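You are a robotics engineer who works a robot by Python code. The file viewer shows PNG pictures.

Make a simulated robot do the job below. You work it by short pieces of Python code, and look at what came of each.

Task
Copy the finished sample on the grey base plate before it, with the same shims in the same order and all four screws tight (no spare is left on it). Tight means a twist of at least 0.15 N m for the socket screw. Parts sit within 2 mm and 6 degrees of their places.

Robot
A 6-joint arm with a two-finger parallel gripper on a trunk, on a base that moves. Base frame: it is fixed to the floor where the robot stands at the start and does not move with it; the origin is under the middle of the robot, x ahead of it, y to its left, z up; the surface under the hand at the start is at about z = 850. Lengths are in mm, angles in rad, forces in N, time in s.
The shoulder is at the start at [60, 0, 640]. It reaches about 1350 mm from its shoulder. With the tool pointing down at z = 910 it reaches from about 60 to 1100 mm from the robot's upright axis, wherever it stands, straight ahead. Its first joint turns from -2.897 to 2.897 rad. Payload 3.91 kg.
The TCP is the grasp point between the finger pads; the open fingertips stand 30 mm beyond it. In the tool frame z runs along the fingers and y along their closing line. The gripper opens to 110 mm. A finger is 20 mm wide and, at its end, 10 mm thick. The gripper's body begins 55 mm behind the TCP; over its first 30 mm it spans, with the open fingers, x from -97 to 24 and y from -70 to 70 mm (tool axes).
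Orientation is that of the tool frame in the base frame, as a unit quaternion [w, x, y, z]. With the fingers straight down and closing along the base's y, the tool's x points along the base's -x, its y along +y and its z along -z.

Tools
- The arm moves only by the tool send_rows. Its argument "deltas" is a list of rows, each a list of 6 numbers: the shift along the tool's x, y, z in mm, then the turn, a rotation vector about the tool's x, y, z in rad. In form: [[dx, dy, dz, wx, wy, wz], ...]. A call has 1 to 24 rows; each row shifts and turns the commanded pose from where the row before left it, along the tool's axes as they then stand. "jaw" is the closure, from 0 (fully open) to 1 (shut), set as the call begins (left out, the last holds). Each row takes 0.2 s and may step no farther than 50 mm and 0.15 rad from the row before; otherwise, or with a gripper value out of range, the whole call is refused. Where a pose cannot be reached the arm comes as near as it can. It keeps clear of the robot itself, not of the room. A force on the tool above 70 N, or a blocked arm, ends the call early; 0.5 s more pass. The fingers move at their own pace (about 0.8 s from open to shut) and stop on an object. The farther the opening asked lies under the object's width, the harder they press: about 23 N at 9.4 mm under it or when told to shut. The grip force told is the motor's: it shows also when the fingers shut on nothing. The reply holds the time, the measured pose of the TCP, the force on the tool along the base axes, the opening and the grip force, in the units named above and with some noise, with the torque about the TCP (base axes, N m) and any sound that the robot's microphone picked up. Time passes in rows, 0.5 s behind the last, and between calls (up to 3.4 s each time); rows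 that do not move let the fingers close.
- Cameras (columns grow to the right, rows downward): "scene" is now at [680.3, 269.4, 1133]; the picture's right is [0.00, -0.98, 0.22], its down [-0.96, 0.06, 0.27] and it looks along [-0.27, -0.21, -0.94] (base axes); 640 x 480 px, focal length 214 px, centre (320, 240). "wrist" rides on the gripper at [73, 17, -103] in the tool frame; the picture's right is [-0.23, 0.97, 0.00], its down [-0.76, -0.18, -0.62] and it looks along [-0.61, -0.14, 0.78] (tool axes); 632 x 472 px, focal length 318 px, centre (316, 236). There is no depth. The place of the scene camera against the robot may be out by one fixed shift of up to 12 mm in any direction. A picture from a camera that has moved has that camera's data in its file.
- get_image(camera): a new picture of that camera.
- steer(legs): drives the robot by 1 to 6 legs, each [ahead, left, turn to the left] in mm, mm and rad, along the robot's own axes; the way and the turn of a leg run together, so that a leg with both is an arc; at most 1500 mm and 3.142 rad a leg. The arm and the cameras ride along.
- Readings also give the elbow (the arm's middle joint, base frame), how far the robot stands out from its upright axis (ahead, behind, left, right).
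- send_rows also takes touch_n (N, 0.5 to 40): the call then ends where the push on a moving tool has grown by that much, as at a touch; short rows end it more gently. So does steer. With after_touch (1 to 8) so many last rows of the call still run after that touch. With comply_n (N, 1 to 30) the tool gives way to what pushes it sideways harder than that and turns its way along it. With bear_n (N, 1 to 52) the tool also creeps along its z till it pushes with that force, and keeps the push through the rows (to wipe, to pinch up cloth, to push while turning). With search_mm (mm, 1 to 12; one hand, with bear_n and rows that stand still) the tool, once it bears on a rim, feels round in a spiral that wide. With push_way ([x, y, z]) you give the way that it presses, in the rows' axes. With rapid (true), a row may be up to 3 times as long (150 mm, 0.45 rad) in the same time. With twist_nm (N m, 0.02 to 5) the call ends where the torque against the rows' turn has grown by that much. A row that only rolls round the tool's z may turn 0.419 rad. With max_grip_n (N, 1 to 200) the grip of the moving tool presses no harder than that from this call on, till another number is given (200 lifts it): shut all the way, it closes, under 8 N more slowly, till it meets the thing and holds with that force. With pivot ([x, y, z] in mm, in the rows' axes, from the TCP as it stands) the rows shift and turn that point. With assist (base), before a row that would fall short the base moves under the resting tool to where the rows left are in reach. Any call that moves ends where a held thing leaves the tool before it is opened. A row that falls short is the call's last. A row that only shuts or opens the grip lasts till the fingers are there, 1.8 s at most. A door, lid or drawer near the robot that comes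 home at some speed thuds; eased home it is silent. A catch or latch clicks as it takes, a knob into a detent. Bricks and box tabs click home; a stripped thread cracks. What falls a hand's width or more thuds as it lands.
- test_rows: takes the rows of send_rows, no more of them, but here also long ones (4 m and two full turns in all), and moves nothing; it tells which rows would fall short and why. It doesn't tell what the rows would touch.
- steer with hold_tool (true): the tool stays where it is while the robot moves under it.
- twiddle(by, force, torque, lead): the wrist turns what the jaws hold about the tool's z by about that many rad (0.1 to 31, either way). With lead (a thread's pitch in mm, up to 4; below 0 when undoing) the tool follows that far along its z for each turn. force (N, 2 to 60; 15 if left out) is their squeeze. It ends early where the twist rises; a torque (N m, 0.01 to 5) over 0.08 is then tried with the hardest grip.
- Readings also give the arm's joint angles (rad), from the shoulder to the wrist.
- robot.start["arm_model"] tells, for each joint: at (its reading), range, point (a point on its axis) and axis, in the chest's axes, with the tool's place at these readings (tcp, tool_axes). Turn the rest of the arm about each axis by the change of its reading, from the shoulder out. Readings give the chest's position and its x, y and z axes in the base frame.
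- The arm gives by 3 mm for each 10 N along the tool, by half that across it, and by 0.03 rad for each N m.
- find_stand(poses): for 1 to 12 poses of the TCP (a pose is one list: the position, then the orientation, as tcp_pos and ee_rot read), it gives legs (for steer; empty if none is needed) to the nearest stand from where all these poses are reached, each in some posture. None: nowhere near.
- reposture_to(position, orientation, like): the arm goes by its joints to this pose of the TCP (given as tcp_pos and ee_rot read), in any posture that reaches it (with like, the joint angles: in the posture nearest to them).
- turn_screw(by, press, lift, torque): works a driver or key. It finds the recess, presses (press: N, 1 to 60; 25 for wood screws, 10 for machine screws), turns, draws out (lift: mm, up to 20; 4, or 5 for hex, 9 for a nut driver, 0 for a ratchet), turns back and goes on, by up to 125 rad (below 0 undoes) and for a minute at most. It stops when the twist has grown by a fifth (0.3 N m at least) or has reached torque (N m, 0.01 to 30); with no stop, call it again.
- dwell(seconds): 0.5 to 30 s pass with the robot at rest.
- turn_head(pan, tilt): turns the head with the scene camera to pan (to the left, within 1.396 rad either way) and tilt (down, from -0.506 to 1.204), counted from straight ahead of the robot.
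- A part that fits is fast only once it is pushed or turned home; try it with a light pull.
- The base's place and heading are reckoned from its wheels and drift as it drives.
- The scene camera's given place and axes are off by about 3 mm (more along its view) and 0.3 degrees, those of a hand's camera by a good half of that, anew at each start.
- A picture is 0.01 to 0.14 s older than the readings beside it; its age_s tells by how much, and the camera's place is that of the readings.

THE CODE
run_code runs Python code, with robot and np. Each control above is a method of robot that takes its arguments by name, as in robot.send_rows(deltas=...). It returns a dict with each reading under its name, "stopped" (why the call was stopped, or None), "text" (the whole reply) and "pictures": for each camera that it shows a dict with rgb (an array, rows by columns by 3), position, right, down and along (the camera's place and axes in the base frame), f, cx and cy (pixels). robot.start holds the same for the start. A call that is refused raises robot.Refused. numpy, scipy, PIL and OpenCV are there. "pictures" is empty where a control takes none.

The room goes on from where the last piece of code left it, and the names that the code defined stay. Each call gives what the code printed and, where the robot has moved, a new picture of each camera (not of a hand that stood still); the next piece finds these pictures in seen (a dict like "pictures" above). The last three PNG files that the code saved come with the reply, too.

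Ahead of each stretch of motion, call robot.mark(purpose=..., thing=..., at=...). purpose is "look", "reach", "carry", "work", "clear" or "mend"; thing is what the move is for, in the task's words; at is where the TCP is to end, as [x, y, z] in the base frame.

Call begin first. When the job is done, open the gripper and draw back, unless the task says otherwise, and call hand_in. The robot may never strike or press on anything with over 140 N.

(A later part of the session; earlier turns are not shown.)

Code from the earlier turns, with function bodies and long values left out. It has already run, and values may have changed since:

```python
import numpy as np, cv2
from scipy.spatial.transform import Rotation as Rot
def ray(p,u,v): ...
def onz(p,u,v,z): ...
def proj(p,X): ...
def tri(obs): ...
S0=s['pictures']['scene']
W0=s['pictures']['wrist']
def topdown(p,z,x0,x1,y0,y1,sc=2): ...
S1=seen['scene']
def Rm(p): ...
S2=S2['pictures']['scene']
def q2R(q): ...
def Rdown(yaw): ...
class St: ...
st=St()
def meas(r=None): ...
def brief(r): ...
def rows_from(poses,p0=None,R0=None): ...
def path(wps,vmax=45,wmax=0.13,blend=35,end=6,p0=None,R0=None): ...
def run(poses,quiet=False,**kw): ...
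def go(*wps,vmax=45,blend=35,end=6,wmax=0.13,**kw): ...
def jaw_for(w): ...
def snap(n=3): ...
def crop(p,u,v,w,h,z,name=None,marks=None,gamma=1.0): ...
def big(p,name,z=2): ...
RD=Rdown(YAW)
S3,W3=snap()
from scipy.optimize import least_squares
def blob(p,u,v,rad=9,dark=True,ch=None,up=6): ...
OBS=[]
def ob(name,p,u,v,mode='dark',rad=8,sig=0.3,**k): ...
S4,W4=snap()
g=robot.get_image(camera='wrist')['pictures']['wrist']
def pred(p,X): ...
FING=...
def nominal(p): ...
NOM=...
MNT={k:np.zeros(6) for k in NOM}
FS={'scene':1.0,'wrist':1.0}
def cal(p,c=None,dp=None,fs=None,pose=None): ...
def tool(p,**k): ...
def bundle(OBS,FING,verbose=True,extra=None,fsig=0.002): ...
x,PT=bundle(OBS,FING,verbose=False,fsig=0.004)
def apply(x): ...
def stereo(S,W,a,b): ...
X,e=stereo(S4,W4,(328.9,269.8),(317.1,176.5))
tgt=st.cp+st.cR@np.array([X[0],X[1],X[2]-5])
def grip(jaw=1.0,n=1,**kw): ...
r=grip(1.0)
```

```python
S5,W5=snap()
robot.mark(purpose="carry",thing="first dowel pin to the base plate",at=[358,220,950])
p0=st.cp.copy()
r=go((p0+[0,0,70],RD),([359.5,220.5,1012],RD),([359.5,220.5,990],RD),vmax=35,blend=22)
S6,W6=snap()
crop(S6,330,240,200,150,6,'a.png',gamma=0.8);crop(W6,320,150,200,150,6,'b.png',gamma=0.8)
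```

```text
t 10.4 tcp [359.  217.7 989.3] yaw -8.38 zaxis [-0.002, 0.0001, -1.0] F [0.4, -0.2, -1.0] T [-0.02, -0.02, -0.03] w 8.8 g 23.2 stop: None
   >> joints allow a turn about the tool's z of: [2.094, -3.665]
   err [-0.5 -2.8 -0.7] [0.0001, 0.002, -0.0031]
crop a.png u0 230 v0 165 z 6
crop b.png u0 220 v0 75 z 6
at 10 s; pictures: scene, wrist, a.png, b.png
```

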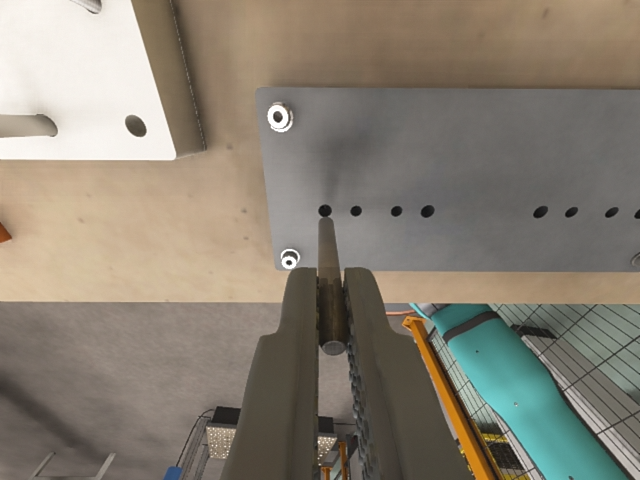

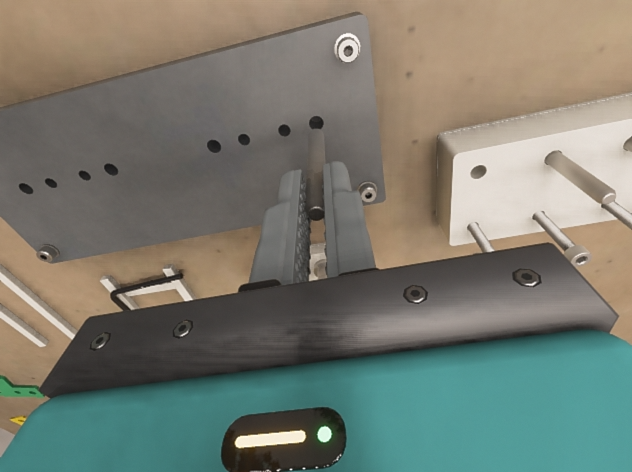

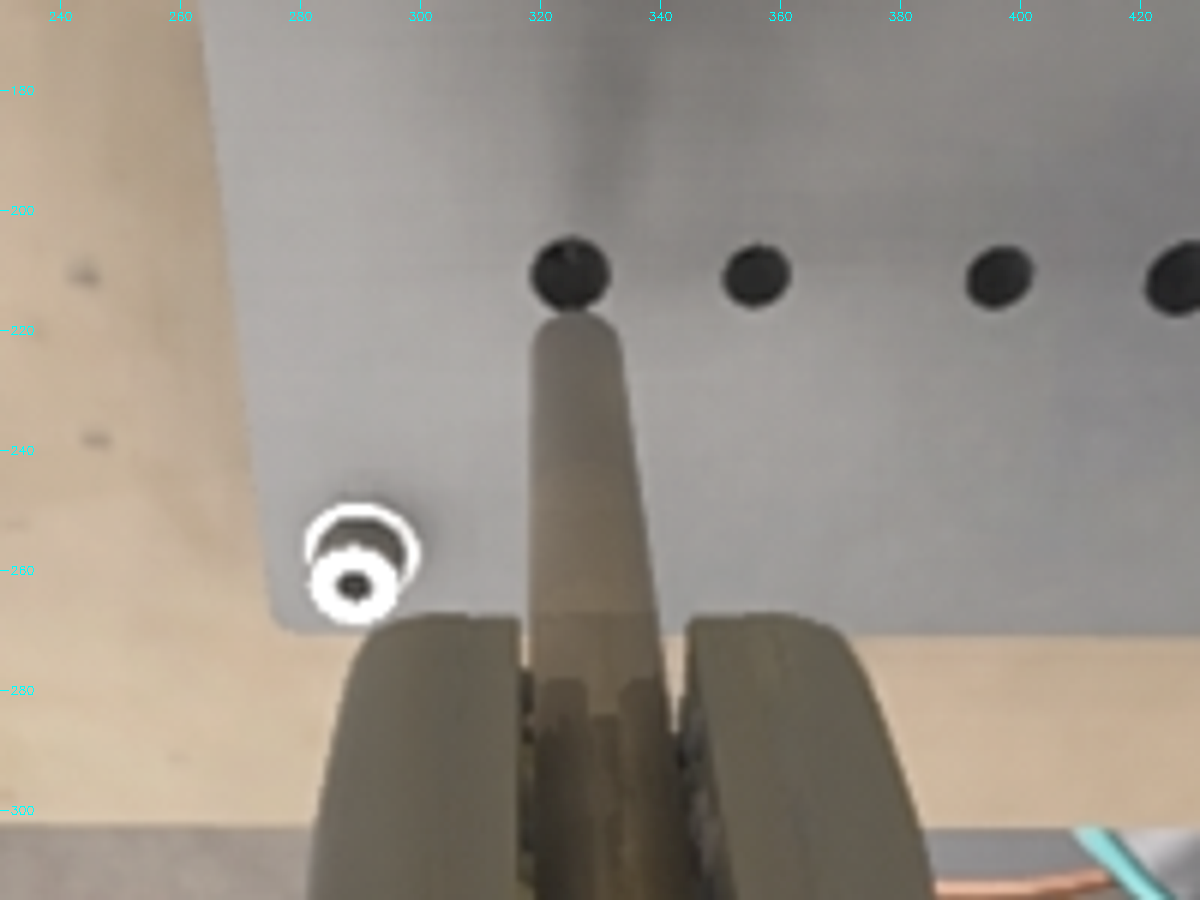

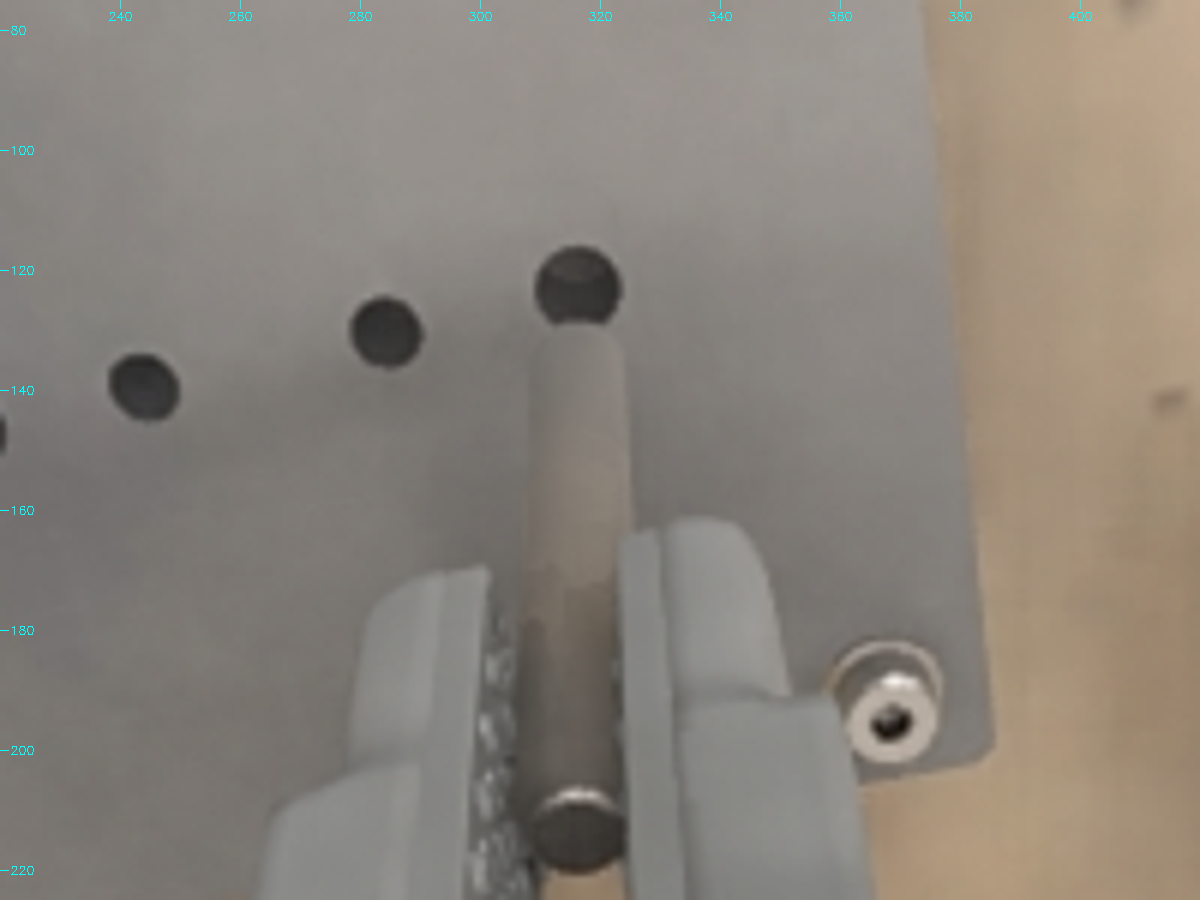

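```python
def tag(S,W,k):
    for p in(S,W): p['stop']=k;p['mount']=p['cam']
tag(S5,W5,3);tag(S6,W6,4)
def addholes(S,W,names,pose=None,tol=4):
    out=[]
    for p in(S,W):
        q=cal(p,pose=pose)
        for n in names:
            u,v=proj(q,PT[n]);d=(PT[n]-q['position'])@q['along'];rad=int(5*q['f']/d*1.25+4)
            if not(rad<u<p['rgb'].shape[1]-rad and rad<v<p['rgb'].shape[0]-rad): continue
            try:
                U,V,dd=blob(p,u,v,rad);U,V,dd=blob(p,U,V,rad)
            except Exception as e: continue
            if np.hypot(U-u,V-v)<tol+2 and dd[0]<rad*2.1 and dd[1]>rad*0.5: out.append((n,p,U,V,0.3))
    return out
def pnp(obs,S,show=True):
    def f(d):
        return np.r_[np.ravel([(proj(cal(p,dp=d),PT[n])-[u,v])/sg for n,p,u,v,sg in obs]),d/[3,3,3,.004,.004,.004]]
    so=least_squares(f,np.zeros(6),loss='soft_l1',x_scale=[1,1,1,.005,.005,.005]);d=so.x
    if show: print('pnp',len(obs),'d',d[:3],d[3:]*1000,'rms',np.sqrt(np.mean(so.fun[:-6]**2))*0.3,[(o[0],o[1]['cam'][0]) for o,e in zip(obs,np.abs(so.fun[:-6]).reshape(-1,2).max(1)) if e>3])
    return S['tcp']+d[:3],Rot.from_rotvec(d[3:]).as_matrix()@S['R']
H=['h%d'%i for i in range(1,9)]
o5=addholes(S5,W5,H[:4]);o6=addholes(S6,W6,H[1:])
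o6+=[('h1',S6,325.0,210.5,.4),('h1',W6,316.3,122.9,.4),('bolt2',S6,289.0,262.4,.5),('bolt2',W6,347.5,47.5,.7),('bolt',W6,368.5,195.2,.5),('bolt',S6,277.7,117,.7)]
OBS+=o5+o6
x,PT=bundle(OBS,FING,verbose=False,fsig=0.004);apply(x)
for k in H:print(k,PT[k])
pose6=pnp(o6,S6);print(pose6[0])
print('hole in tool',pose6[1].T@(PT['h1']-pose6[0]),stereo(S6,W6,(325.0,210.5),(316.3,122.9)))
T,e=stereo(S6,W6,(333.5,347.5),(316.3,213.8));print('top',T,e)
for rc in(3.4,4,5):
    f=lambda B:np.r_[proj(tool(S6),B+[-rc,0,0])-[325.8,216.7],proj(tool(W6),B+[rc*.97,rc*.23,0])-[316.3,128.7]]
    so=least_squares(f,[0,0,90]);print(rc,so.x,so.fun)
```

```text
cost 31.08018668068763 340 scene [1.935, 4.1923, -6.8453, -0.0011, -0.0009, 0.0024] wrist [1.7744, 0.3314, -3.3588, -0.0028, -0.0021, 0.0004] finger [9.4833, 0.6946, -0.0005, -0.0036]
 pose 0 [-0.23 -0.38 -0.31] [-0.48 -0.07  0.05]
 pose 1 [ 0.24 -0.52  0.38] [-0.7   0.46  0.61]
 pose 2 [ 0.05 -0.16 -0.66] [ 0.95 -1.38  0.4 ]
 pose 3 [ 0.02  0.42 -0.27] [ 0.33 -0.15 -0.06]
 pose 4 [-0.08  0.64  0.86] [-0.12  0.4   0.04]
h1 [358.4  218.88 875.34]
h2 [354.88 196.19 875.36]
h3 [350.22 166.6  875.32]
h4 [346.65 143.86 875.23]
h5 [333.61  60.82 874.97]
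h6 [330.08  38.09 874.93]
h7 [325.42   8.32 874.82]
h8 [321.83 -14.59 874.71]
pnp 19 d [-0.05  0.65  0.89] [0.   0.71 0.06] rms 0.08982272011041333 []
[358.95 218.35 990.19]
hole in tool [  0.31   0.47 114.85] (array([  0.32,   0.45, 115.49]), [[-0.0, -0.0], [-0.0, 0.0]])
top [0.38 0.07 4.95] [[0.2, 0.0], [0.2, -0.0]]
3.4 [ 0.3   0.35 95.12] [ 0.  0.  0. -0.]
4 [ 0.26  0.36 93.57] [ 0.05  0.    0.05 -0.01]
5 [ 0.21  0.38 90.98] [ 0.13  0.01  0.13 -0.02]
at 10 s; pictures: none, as the robot has not moved
```

```python
def line(d,step,R=None):
    d=np.array(d,float);n=max(1,int(np.ceil(np.linalg.norm(d)/step)))
    return [(st.cp+d*(i+1)/n,st.cR.copy() if R is None else R) for i in range(n)]
r=run(line([0,0.1,-46],4),touch_n=8)
S7,W7=snap()
```

```text
t 13.3 tcp [359.2 218.4 952.6] yaw -8.38 zaxis [-0.002, 0.0001, -1.0] F [-0.1, -0.3, 1.9] T [-0.07, 0.03, -0.01] w 8.8 g 23.3 stop: stopped in row 12: the force on the tool changed by as much as was asked; the commanded pose now lies on the row's line, as far along as the tool got
   >> joints allow a turn about the tool's z of: [2.094, -3.665]
   >> stopped in row 12: the force on the tool changed by as much as was asked; the commanded pose now lies on the row's line, as far along as the tool got
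   err [0. 0. 0.] [0.0, 0.0, 0.0]
at 13 s; pictures: scene, wrist
```

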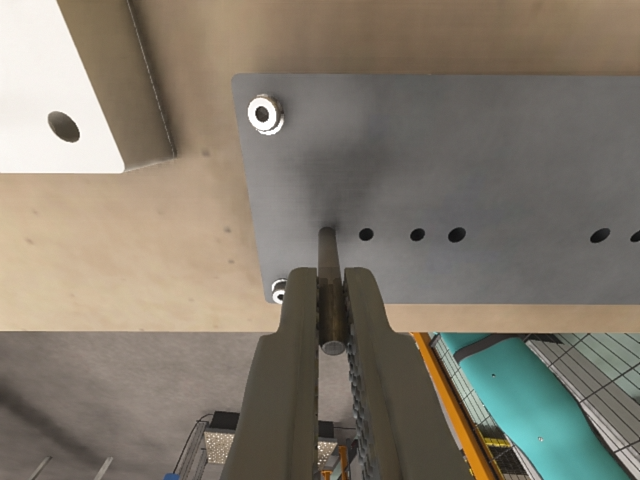

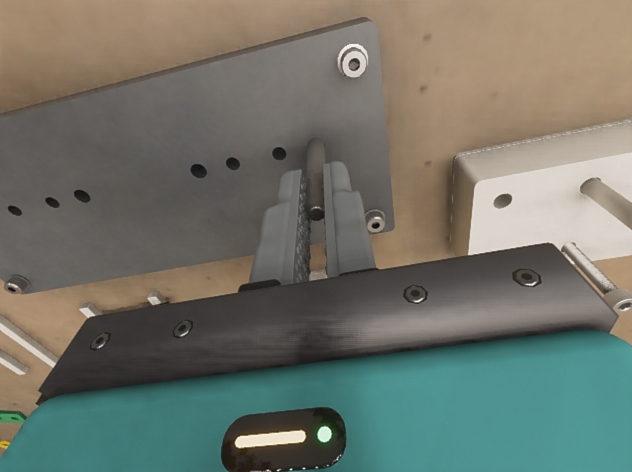

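```python
robot.mark(purpose="work",thing="press first dowel pin home",at=[359,218,952])
r=run(line([0,0,-4],2)+[(st.cp+[0,0,-4],st.cR)]*2)
tag(S7,W7,5)
o7=addholes(S7,W7,H[1:6]);pose7=pnp(o7,S7);print(pose7[0])
```

```text
t 14.2 tcp [358.9 218.1 951.4] yaw -8.38 zaxis [0.004, -0.0003, -1.0] F [0.8, -0.5, 9.8] T [-0.07, -0.06, -0.02] w 8.8 g 23.0 stop: None
   >> mean force: [1.21, -0.7, 9.32]
   >> joints allow a turn about the tool's z of: [2.094, -3.665]
   err [-0.3 -0.3  2.8] [-0.0004, -0.006, 0.0]
pnp 9 d [-0.42  0.27 -0.7 ] [-0.53  0.15  0.03] rms 0.052608162293727244 []
[358.78 218.67 951.9 ]
at 14 s; pictures: scene, wrist
```

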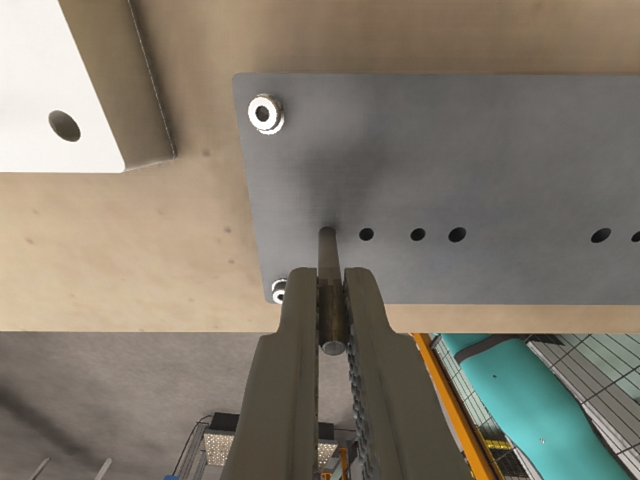

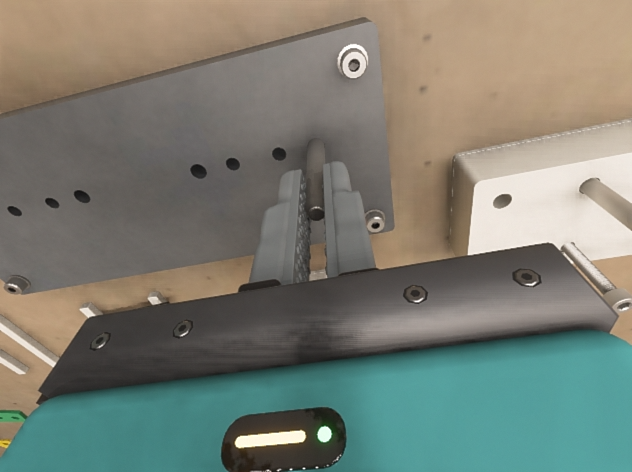

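```python
for k in('d1','d2','d3','d4'):print(k,PT[k])
robot.mark(purpose="clear",thing="first dowel pin",at=[359,218,1000])
r=run(line([0,0,3],3),jaw=jaw_for(24))
robot.mark(purpose="reach",thing="second dowel pin",at=[436.5,365.3,948])
d=PT['d3']
r=go(([st.cp[0],st.cp[1],1008],RD),([d[0],d[1],1008],RD),([d[0],d[1],948],RD),vmax=40,blend=22)
print(meas()[0]-d)
```

```text
d1 [451.67 463.75 943.5 ]
d2 [444.11 414.69 943.38]
d3 [436.52 365.36 943.29]
d4 [428.91 316.27 943.13]
t 15.1 tcp [358.9 217.8 951. ] yaw -8.38 zaxis [0.002, -0.0001, -1.0] F [0.0, -0.4, 0.2] T [-0.02, 0.02, -0.03] w 23.7 g 0.0 stop: None
   >> joints allow a turn about the tool's z of: [2.094, -3.665]
   err [-0.3 -0.6 -0.6] [-0.0003, -0.004, 0.0]
t 17.7 tcp [432.7 365.8 947.1] yaw -8.02 zaxis [0.0, 0.0, -1.0] F [0.3, -0.3, 0.6] T [0.01, -0.01, 0.01] w 23.7 g 0.1 stop: None
   >> joints allow a turn about the tool's z of: [2.094, -3.84]
   err [-3.82  0.44 -0.9 ] [0.0, 0.0, 0.0031]
[-3.82  0.44  3.81]
at 18 s; pictures: scene, wrist
```

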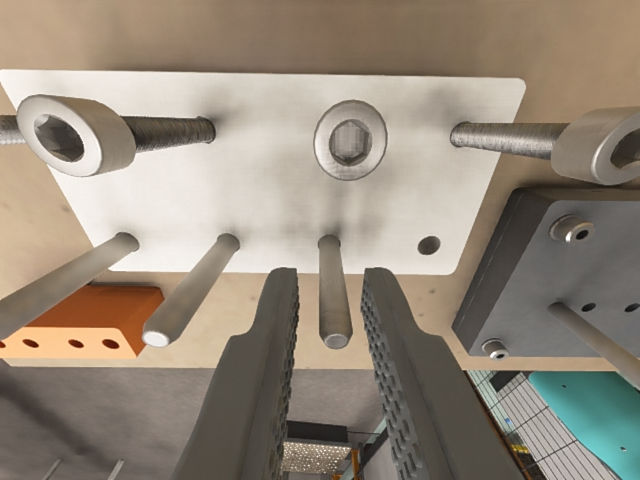

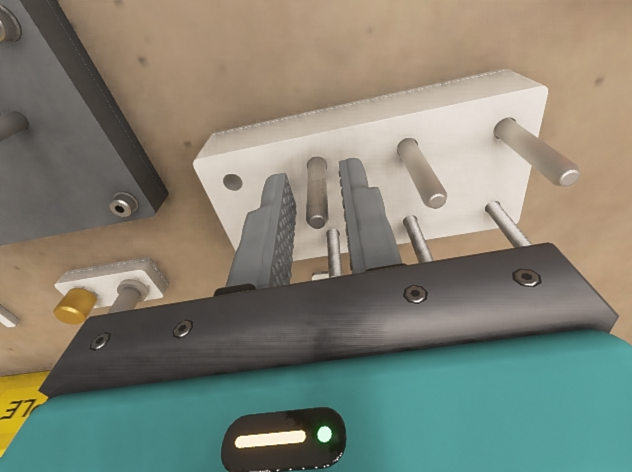

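```python
def resync_pos(): st.cp=meas()[0].copy()
def nudge(d,R=None,step=6,**kw): return run(line(d,step,R),**kw)
r=nudge([d[0]-meas()[0][0],d[1]-meas()[0][1],0.5]); resync_pos()
r=grip(1.0); resync_pos()
robot.mark(purpose="carry",thing="second dowel pin to the base plate",at=[346.6,143.9,952])
h=PT['h4'];p0=st.cp.copy()
# the tip (95 below the TCP) passes in front of the first dowel
r=go((p0+[0,0,110],RD),([h[0]+5,h[1]+20,1058],RD),([h[0],h[1],1030],RD),([h[0],h[1],982],RD),vmax=45,blend=25)
S,W=snap()
crop(S,330,260,200,200,4,'a.png',gamma=0.8);crop(W,320,160,200,200,4,'b.png',gamma=0.8)
```

```text
t 18.4 tcp [437.  366.5 948.7] yaw -8.02 zaxis [0.0, 0.0, -1.0] F [-1.0, -0.5, 0.1] T [-0.01, 0.01, -0.02] w 23.7 g 0.0 stop: None
   >> joints allow a turn about the tool's z of: [2.094, -3.84]
   err [-3.35  1.58  0.2 ] [0.0, 0.0, 0.0031]
t 18.9 tcp [436.9 366.2 948.7] yaw -7.91 zaxis [-0.0003, -0.004, -1.0] F [0.1, -0.8, 1.7] T [-0.08, -0.02, -0.01] w 8.9 g 23.1 stop: None
   >> mean force: [-0.23, -0.67, 0.77]
   >> joints allow a turn about the tool's z of: [2.094, -3.84]
   err [-0.1 -0.3  0. ] [-0.004, 0.0003, 0.0051]
t 22.5 tcp [347.9 140.5 980.5] yaw -7.91 zaxis [-0.002, 0.0001, -1.0] F [0.1, -0.6, 0.2] T [0.02, 0.01, 0.02] w 8.9 g 22.6 stop: None
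   >> joints allow a turn about the tool's z of: [2.269, -3.491]
   err [ 1.25 -3.36 -1.5 ] [0.0001, 0.002, 0.0051]
crop a.png u0 230 v0 160 z 4
crop b.png u0 220 v0 60 z 4
at 23 s; pictures: scene, wrist, a.png, b.png
```

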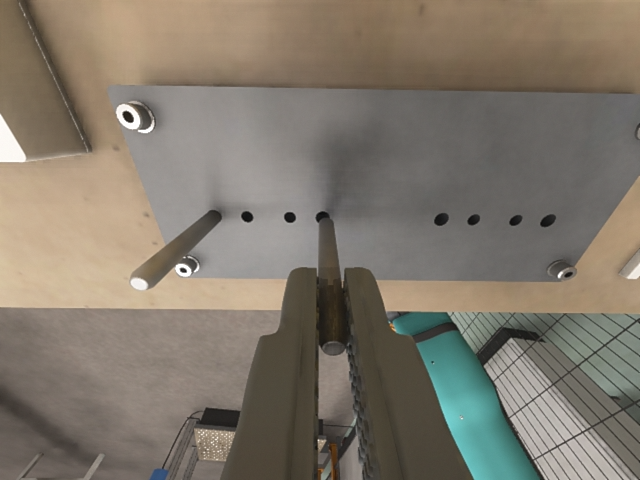

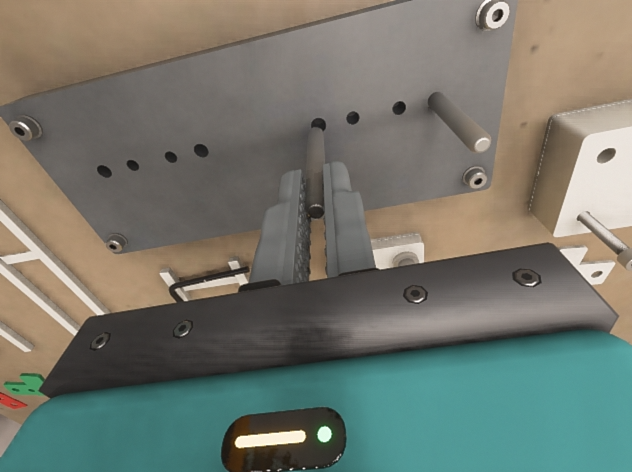

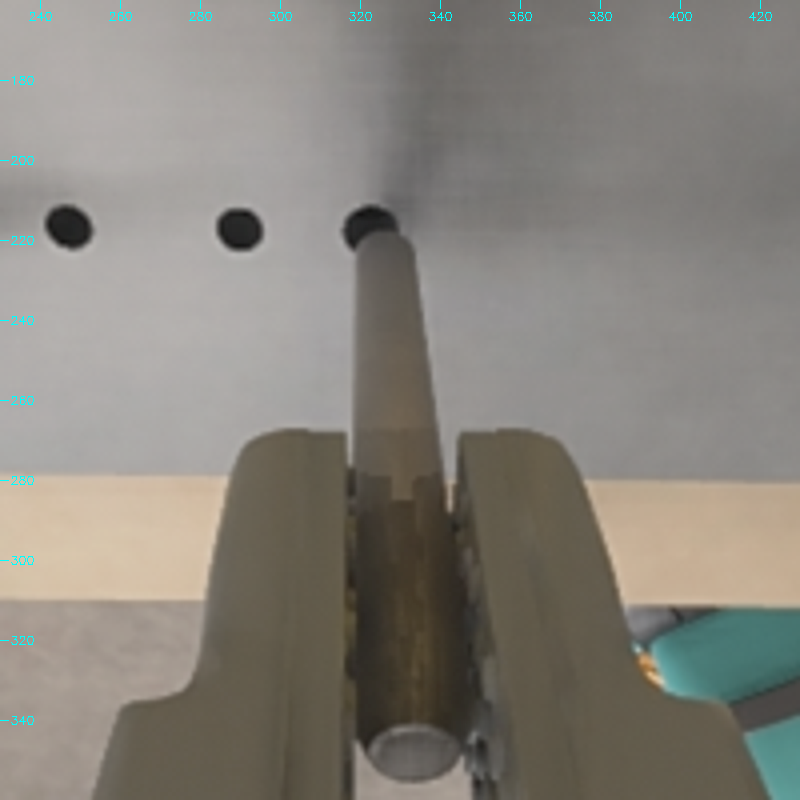

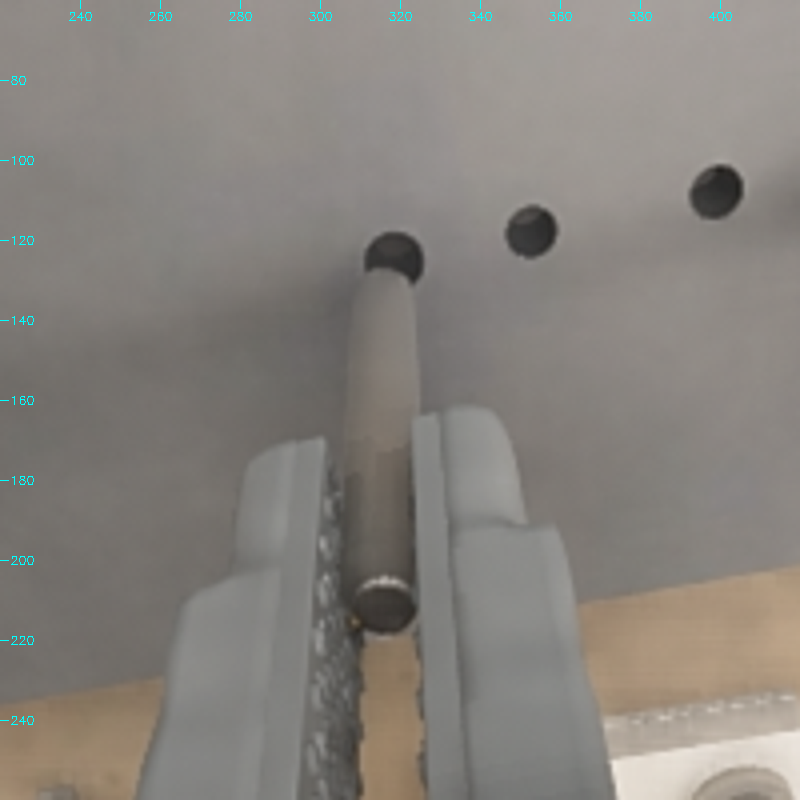

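```python
NS=[10]
def locate(S,W,names):
    NS[0]+=1;tag(S,W,NS[0])
    o=addholes(S,W,names);pose=pnp(o,S);return o,pose
def tipfit(S,W,a,b,rc=3.4):
    f=lambda B:np.r_[proj(tool(S),B+[-rc,0,0])-a,proj(tool(W),B+[rc*.97,rc*.23,0])-b]
    so=least_squares(f,[0,0,90]);print('tip',so.x,so.fun);return so.x
o,pose=locate(S,W,['h2','h3','h5','h6','h7','h8']);OBS+=o
tip=tipfit(S,W,(326,217.5),(316.2,127.0))
dv=PT['h4']-(pose[0]+pose[1]@tip);print(dv)
r=nudge([dv[0],dv[1],-3])
S,W=snap();o,pose=locate(S,W,['h2','h3','h5','h6','h7','h8']);dv=PT['h4']-(pose[0]+pose[1]@tip);print(dv)
```

```text
pnp 12 d [ 0.47  0.93 -0.02] [-1.64  0.17  0.65] rms 0.1565607352883659 []
tip [ 1.14  0.34 95.82] [-0.22 -0.02 -0.21  0.04]
[-0.44  2.08 -9.43]
t 23.1 tcp [348.  143.9 978.5] yaw -7.91 zaxis [-0.002, 0.0001, -1.0] F [0.2, 0.5, -1.1] T [0.01, 0.0, -0.03] w 8.9 g 23.1 stop: None
   >> joints allow a turn about the tool's z of: [2.269, -3.491]
   err [ 1.79 -2.04 -0.5 ] [0.0001, 0.002, 0.0051]
pnp 12 d [ 0.62  0.29 -0.16] [-2.04  0.18  0.42] rms 0.17287812640187247 []
[-0.69 -0.64 -7.29]
at 23 s; pictures: scene, wrist
```

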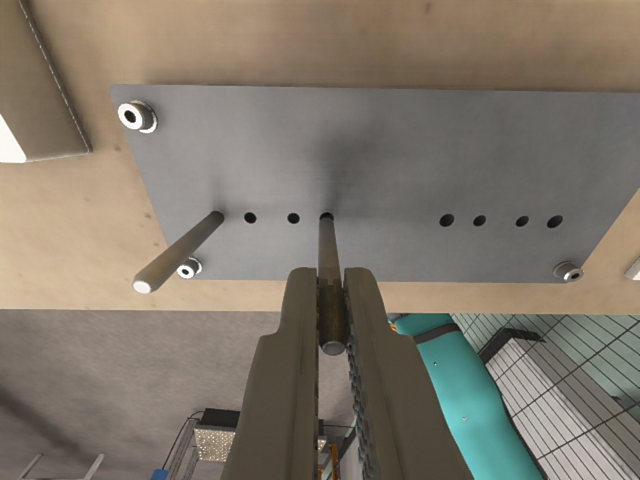

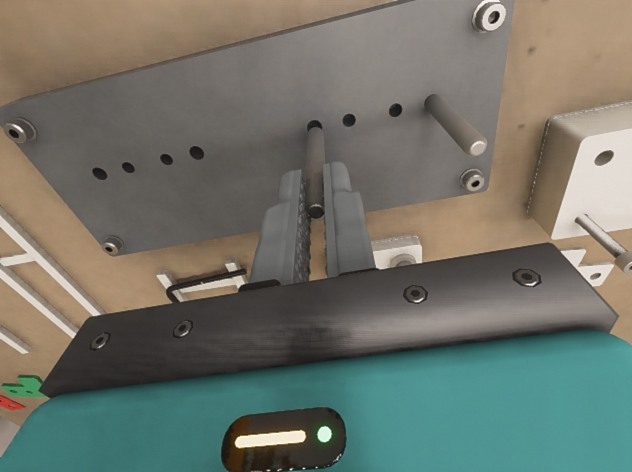

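```python
def descend(dxy,depth,step=4,first=3,**kw):
    p1=st.cp+[dxy[0],dxy[1],-first];n=int(np.ceil((depth-first)/step))
    return run([(p1,st.cR)]+[(p1+[0,0,-(depth-first)*(i+1)/n],st.cR) for i in range(n)],**kw)
r=descend(dv,32,touch_n=10)
```

```text
t 25.7 tcp [348.4 144.3 953.9] yaw -7.91 zaxis [0.0016, -0.0061, -1.0] F [1.3, -0.3, -0.1] T [-0.05, -0.08, -0.03] w 8.9 g 23.1 stop: stopped in row 9: the force on the tool changed by as much as was asked; the commanded pose now lies on the row's line, as far along as the tool got
   >> joints allow a turn about the tool's z of: [2.269, -3.491]
   >> stopped in row 9: the force on the tool changed by as much as was asked; the commanded pose now lies on the row's line, as far along as the tool got
   err [0. 0. 0.] [0.0, 0.0, 0.0]
at 26 s; pictures: scene, wrist
```

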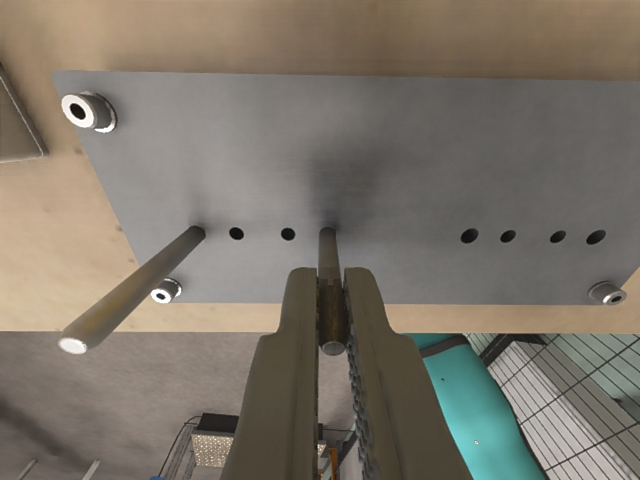

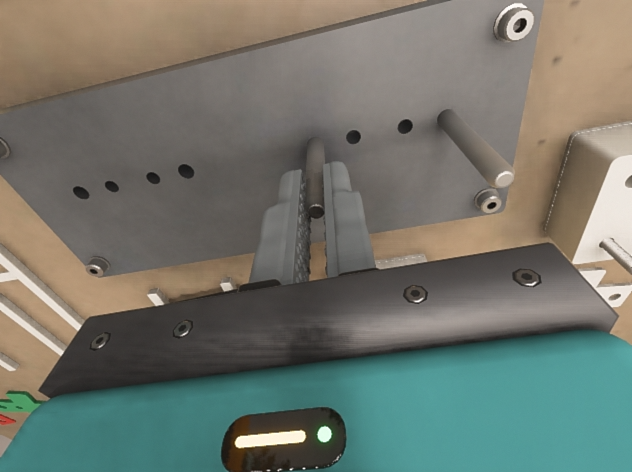

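```python
st.cR=RD.copy(); st.off=Rot.from_rotvec([-0.0001,-0.002,0.0031]).as_matrix()
def rows_from(poses,p0=None,R0=None):
    p=st.cp.copy() if p0 is None else p0; R=st.cR.copy() if R0 is None else R0
    rows=[]
    for P,Q in poses:
        rows.append([*((st.off@R).T@(P-p)),*Rot.from_matrix(R.T@Q).as_rotvec()]); p,R=P,Q
    return [[float(x) for x in row] for row in rows]
def brief(r):
    p,R=meas(r)
    yaw=np.arctan2(-R[0,1],R[1,1])
    print('t',r['time_s'],'tcp',p,'yaw %.2f'%np.degrees(yaw),'zaxis',np.round(R[:,2],4).tolist(),'F',r['ft_force'],'T',r['wrist_torque'],'w',r['width'],'g',r['grasp_force'],'stop:',r['stopped'])
    known=('time_s','tcp_pos','ee_rot','ft_force','wrist_torque','width','grasp_force','joint angles','elbow','robot x','stands out','chest','head pan','joints allow','stopped in row')
    for l in r['text'].split('\n'):
        if l.strip() and not l.startswith(known): print('   >>',l)
def run(poses,quiet=False,**kw):
    for i in range(0,len(poses),24):
        ch=poses[i:i+24]; R0=st.cR.copy()
        r=robot.send_rows(deltas=rows_from(ch),**kw); st.last=r
        turned=any(Rot.from_matrix(q@R0.T).magnitude()>1e-6 for _,q in ch)
        if r['stopped'] or any(k in kw for k in('bear_n','comply_n','search_mm')):
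            st.cp=meas(r)[0]
            if turned or 'comply_n' in kw: st.cR=meas(r)[1];print('   (rotation resynced)')
        else: st.cp,st.cR=ch[-1][0].copy(),ch[-1][1].copy()
        if r['stopped']: break
    if not quiet: brief(r); print('   err',meas(r)[0]-st.cp, np.round(Rot.from_matrix(meas(r)[1]@st.cR.T).as_rotvec(),4).tolist())
    return r
def fetch_upright(d,name,ztcp,w=24,zs=1008,R=None):
    R=RD if R is None else R
    robot.mark(purpose="reach",thing=name,at=[float(d[0]),float(d[1]),ztcp])
    r=go(([st.cp[0],st.cp[1],zs],st.cR),([d[0],d[1],zs],R),([d[0],d[1],ztcp],R),vmax=45,blend=22,jaw=jaw_for(w))
    e=d[:2]-meas()[0][:2];print('off',e)
    return e
robot.mark(purpose="clear",thing="second dowel pin",at=[348,144,1008])
r=grip(jaw_for(24));resync_pos()
e=fetch_upright(PT['d2'],"third dowel pin",948)
```

```text
t 26.2 tcp [346.9 147.1 954.1] yaw -7.80 zaxis [0.0021, 0.0019, -1.0] F [-0.2, -0.4, 1.1] T [0.01, -0.01, -0.01] w 23.6 g 0.0 stop: None
   >> mean force: [0.63, -0.58, 0.0]
   err [-1.5  2.8  0.2] [0.0019, -0.0021, 0.0071]
t 29.9 tcp [445.6 413.8 945.3] yaw -7.80 zaxis [0.0021, 0.0019, -1.0] F [0.5, -0.8, -0.2] T [0.03, 0.02, -0.01] w 23.6 g 0.0 stop: None
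   err [ 1.49 -0.89 -2.7 ] [0.0019, -0.0021, 0.0071]
off [-1.49  0.89]
at 30 s; pictures: scene, wrist
```

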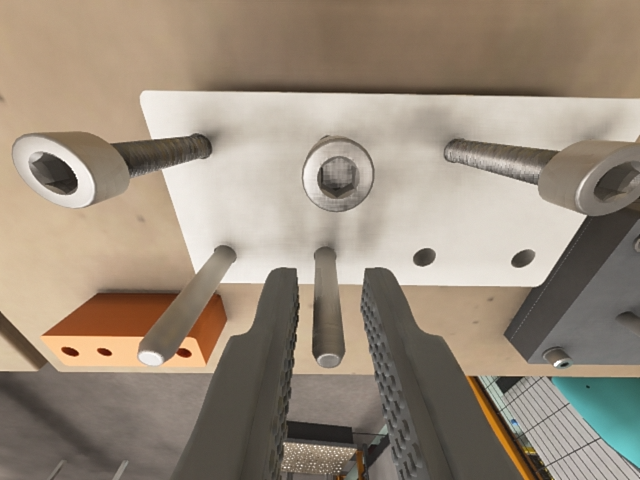

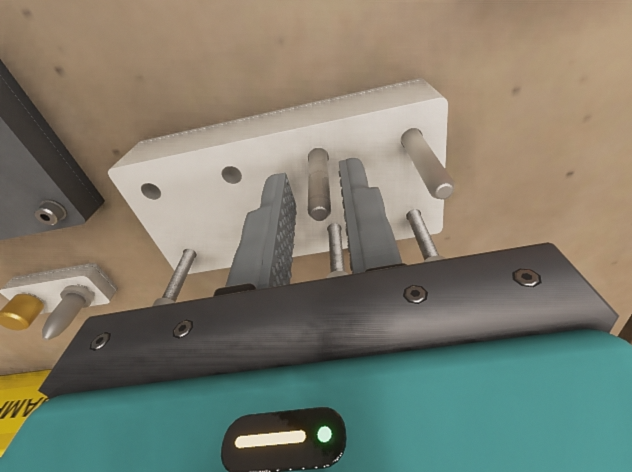

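```python
r=nudge([e[0],e[1],2]); r=grip(1.0); resync_pos()
robot.mark(purpose="carry",thing="third dowel pin to the base plate",at=[333.6,60.8,952])
h=PT['h5'];p0=st.cp.copy()
r=go((p0+[0,0,115],RD),([h[0]+5,h[1]+15,1063],RD),([h[0],h[1],1035],RD),([h[0],h[1],981],RD),vmax=48,blend=25)
S,W=snap()
crop(S,330,260,200,200,4,'a.png',gamma=0.8);crop(W,320,160,200,200,4,'b.png',gamma=0.8)
```

```text
t 30.4 tcp [444.4 413.8 948.3] yaw -7.80 zaxis [0.0041, 0.0017, -1.0] F [-0.8, -0.2, 0.1] T [0.01, 0.01, 0.02] w 23.6 g 0.0 stop: None
   err [ 1.77 -1.77 -1.7 ] [0.0017, -0.0041, 0.0071]
t 31.0 tcp [444.3 414.  948.2] yaw -7.80 zaxis [0.002, -0.0001, -1.0] F [0.3, -0.2, 0.4] T [0.03, 0.0, 0.01] w 8.8 g 23.3 stop: None
   >> mean force: [0.27, 0.0, 0.25]
   err [ 1.67 -1.57 -1.8 ] [-0.0001, -0.002, 0.0071]
t 32.9 tcp [ 419.   327.8 1061.9] yaw -7.91 zaxis [0.0001, 0.002, -1.0] F [-0.6, 1.0, 0.6] T [0.02, 0.03, 0.03] w 0.1 g 18.1 stop: stopped in row 8: the held thing left the tool; the commanded pose is now the measured one
   err [0. 0. 0.] [0.002, -0.0001, 0.0051]
crop a.png u0 230 v0 160 z 4
crop b.png u0 220 v0 60 z 4
at 33 s; pictures: scene, wrist, a.png, b.png
```

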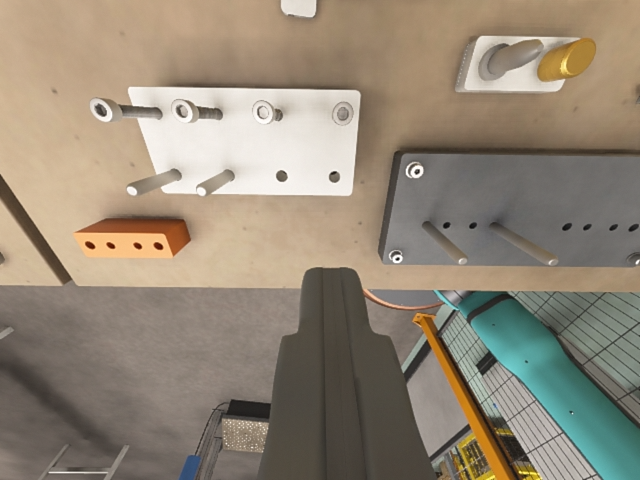

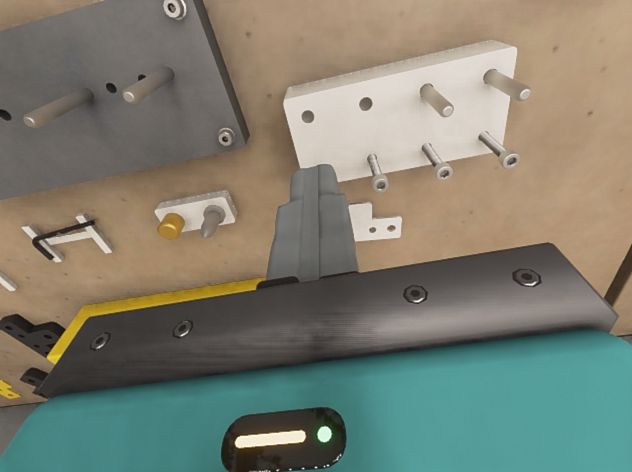

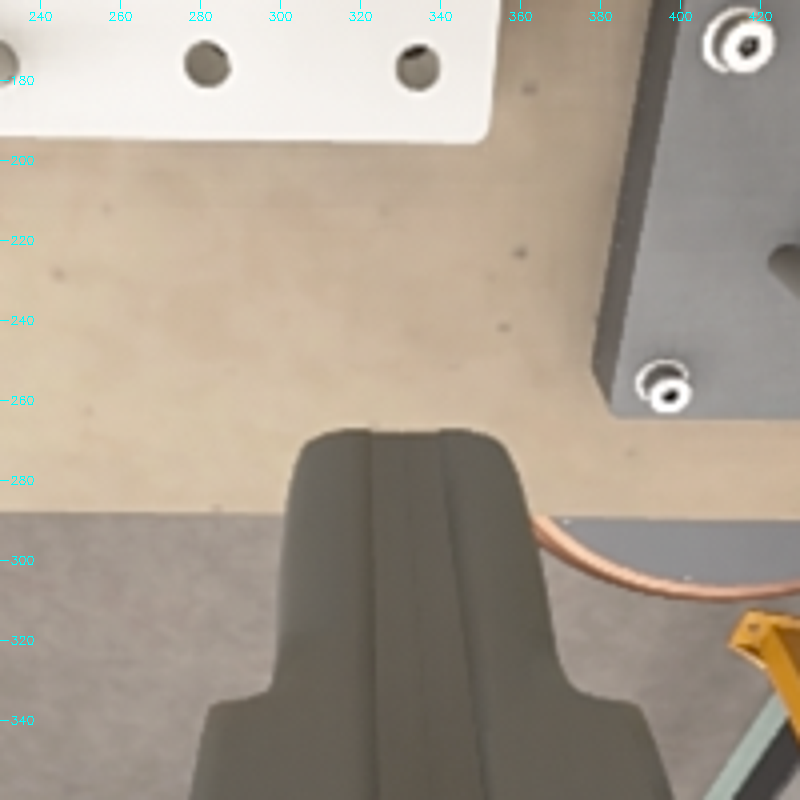

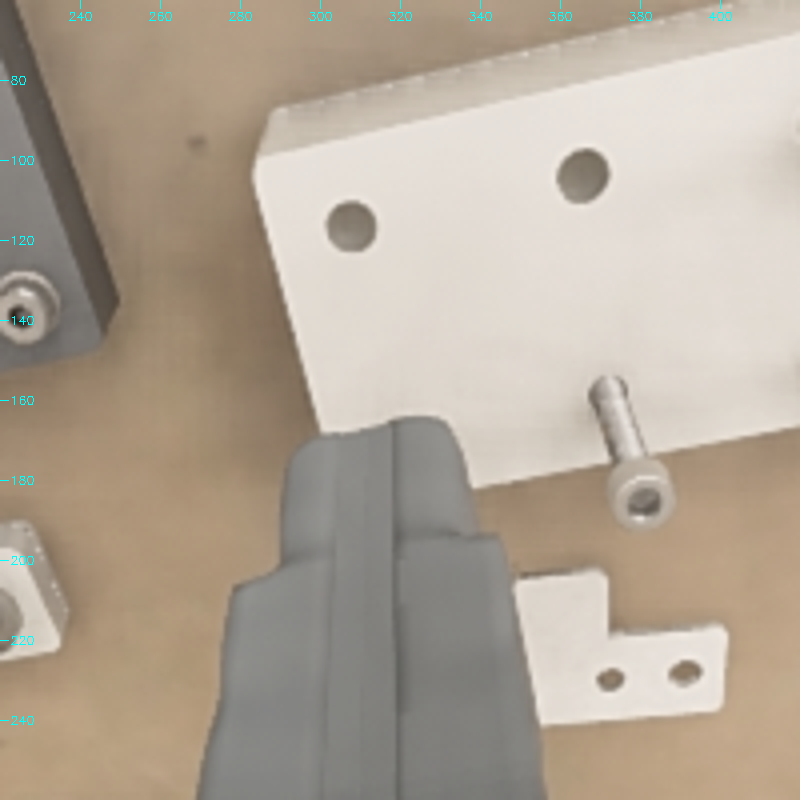

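```python
o,pose=locate(S,W,['h2','h3','h5','h6','h7'])
for p,n in((S,'a.png'),(W,'b.png')):
    q=cal(p,pose=pose)
    crop(p,220 if p is S else 420,150 if p is S else 120,320,180,4,n,marks=[proj(q,v) for v in PT.values()])
```

```text
pnp 6 d [-0.2  -0.75  0.29] [ 0.43 -0.01 -0.85] rms 0.050145940755834485 []
crop a.png u0 60 v0 60 z 4
crop b.png u0 260 v0 30 z 4
at 33 s; pictures: a.png, b.png
```

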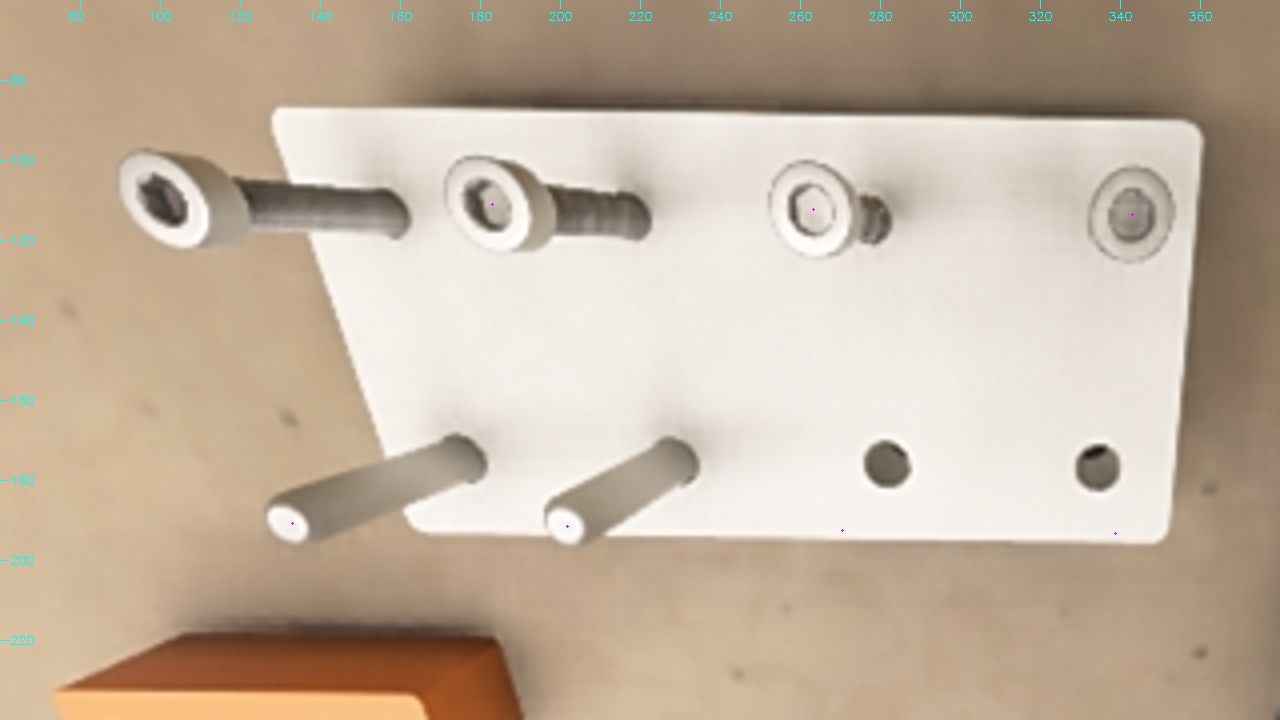

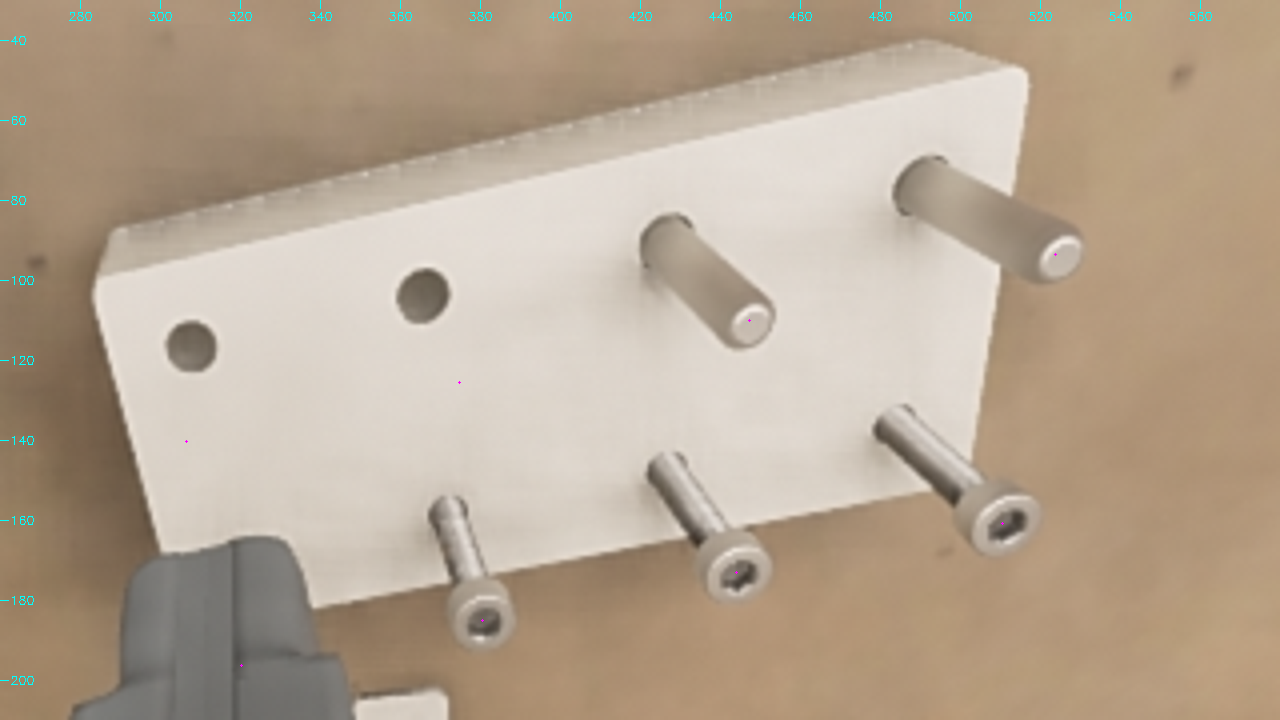

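```python
st.cp,st.cR=meas(); st.off=np.eye(3)
d=PT['d2']+[0,0.3,0]
robot.mark(purpose="mend",thing="third dowel pin, slipped from the fingers",at=[444,415,943])
r=go(([d[0],d[1],1015],RD),([d[0],d[1],944],RD),vmax=40,blend=25,jaw=jaw_for(24))
S,W=snap()
crop(S,330,290,160,200,4,'a.png',gamma=0.8);crop(W,320,190,160,200,4,'b.png',gamma=0.8)
print(d-meas()[0])
```

```text
t 34.9 tcp [441.6 415.4 942.9] yaw -7.91 zaxis [0.0001, 0.002, -1.0] F [-1.2, -0.7, -0.4] T [0.0, 0.02, 0.0] w 23.9 g 0.1 stop: None
   err [-2.51  0.41 -1.1 ] [0.002, -0.0001, 0.0051]
crop a.png u0 250 v0 190 z 4
crop b.png u0 240 v0 90 z 4
[ 2.51 -0.41  0.48]
at 35 s; pictures: scene, wrist, a.png, b.png
```

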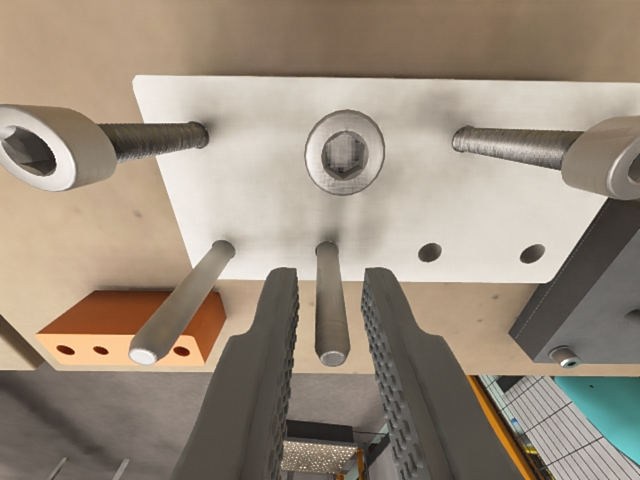

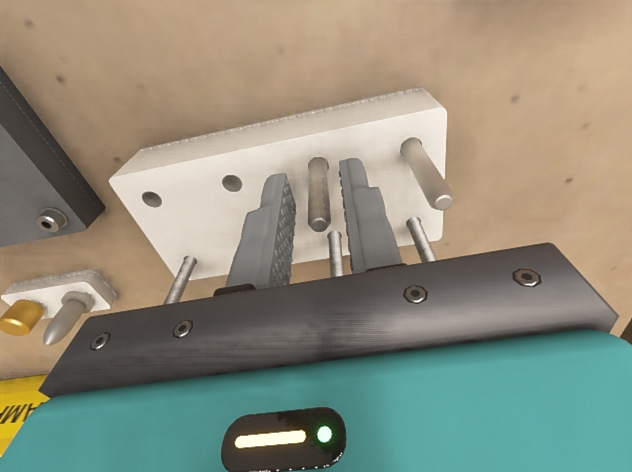

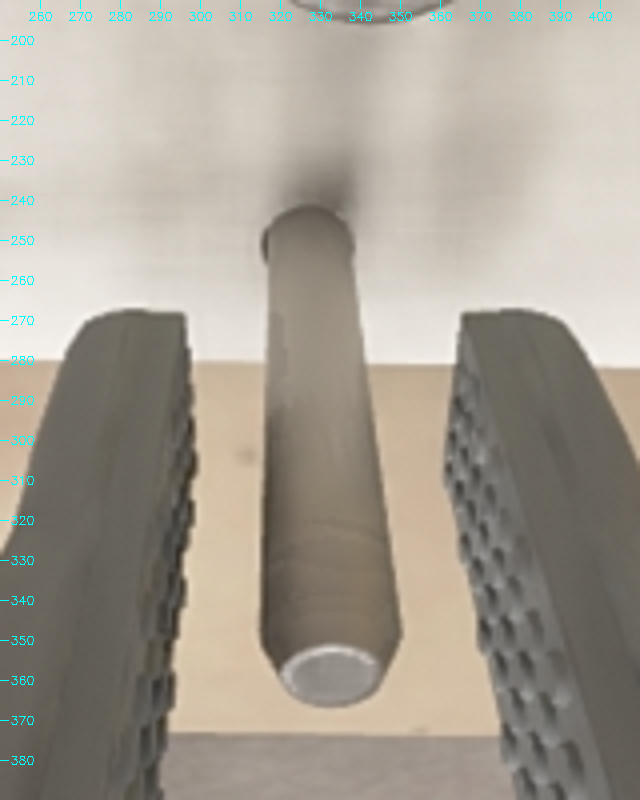

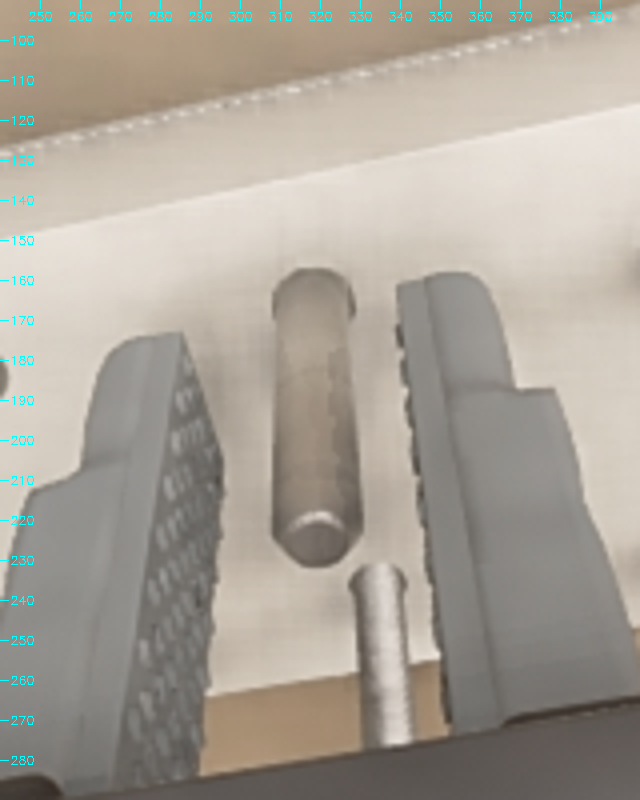

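```python
X,e=stereo(S,W,(332.8,358.7),(319.5,224.8));print(X,e)
dv=st.cR@[X[0],X[1],0]
r=nudge(dv); r=grip(1.0)
r=run(line([0,0,40],4),touch_n=8)
```

```text
[-2.03  0.72  0.09] [[-0.2, -0.0], [-0.1, 0.0]]
t 35.6 tcp [443.6 415.2 944.1] yaw -7.91 zaxis [0.0001, 0.002, -1.0] F [0.6, 0.9, 0.2] T [-0.02, 0.02, 0.01] w 23.9 g 0.1 stop: None
   err [-2.63 -0.21  0.1 ] [0.002, -0.0001, 0.0051]
t 36.1 tcp [443.3 415.3 944.1] yaw -8.49 zaxis [-0.0018, 0.0021, -1.0] F [0.5, -0.6, 0.6] T [0.0, -0.03, 0.0] w 9.1 g 22.7 stop: None
   >> mean force: [0.03, -0.08, 0.47]
   err [-2.93 -0.11  0.1 ] [0.0021, 0.0019, -0.0051]
t 38.7 tcp [444.9 415.4 983.6] yaw -8.38 zaxis [-0.0018, 0.0021, -1.0] F [-0.5, -0.3, 0.6] T [0.03, 0.0, 0.01] w 9.0 g 23.2 stop: None
   err [-1.33 -0.01 -0.4 ] [0.0021, 0.0019, -0.0031]
at 39 s; pictures: scene, wrist
```

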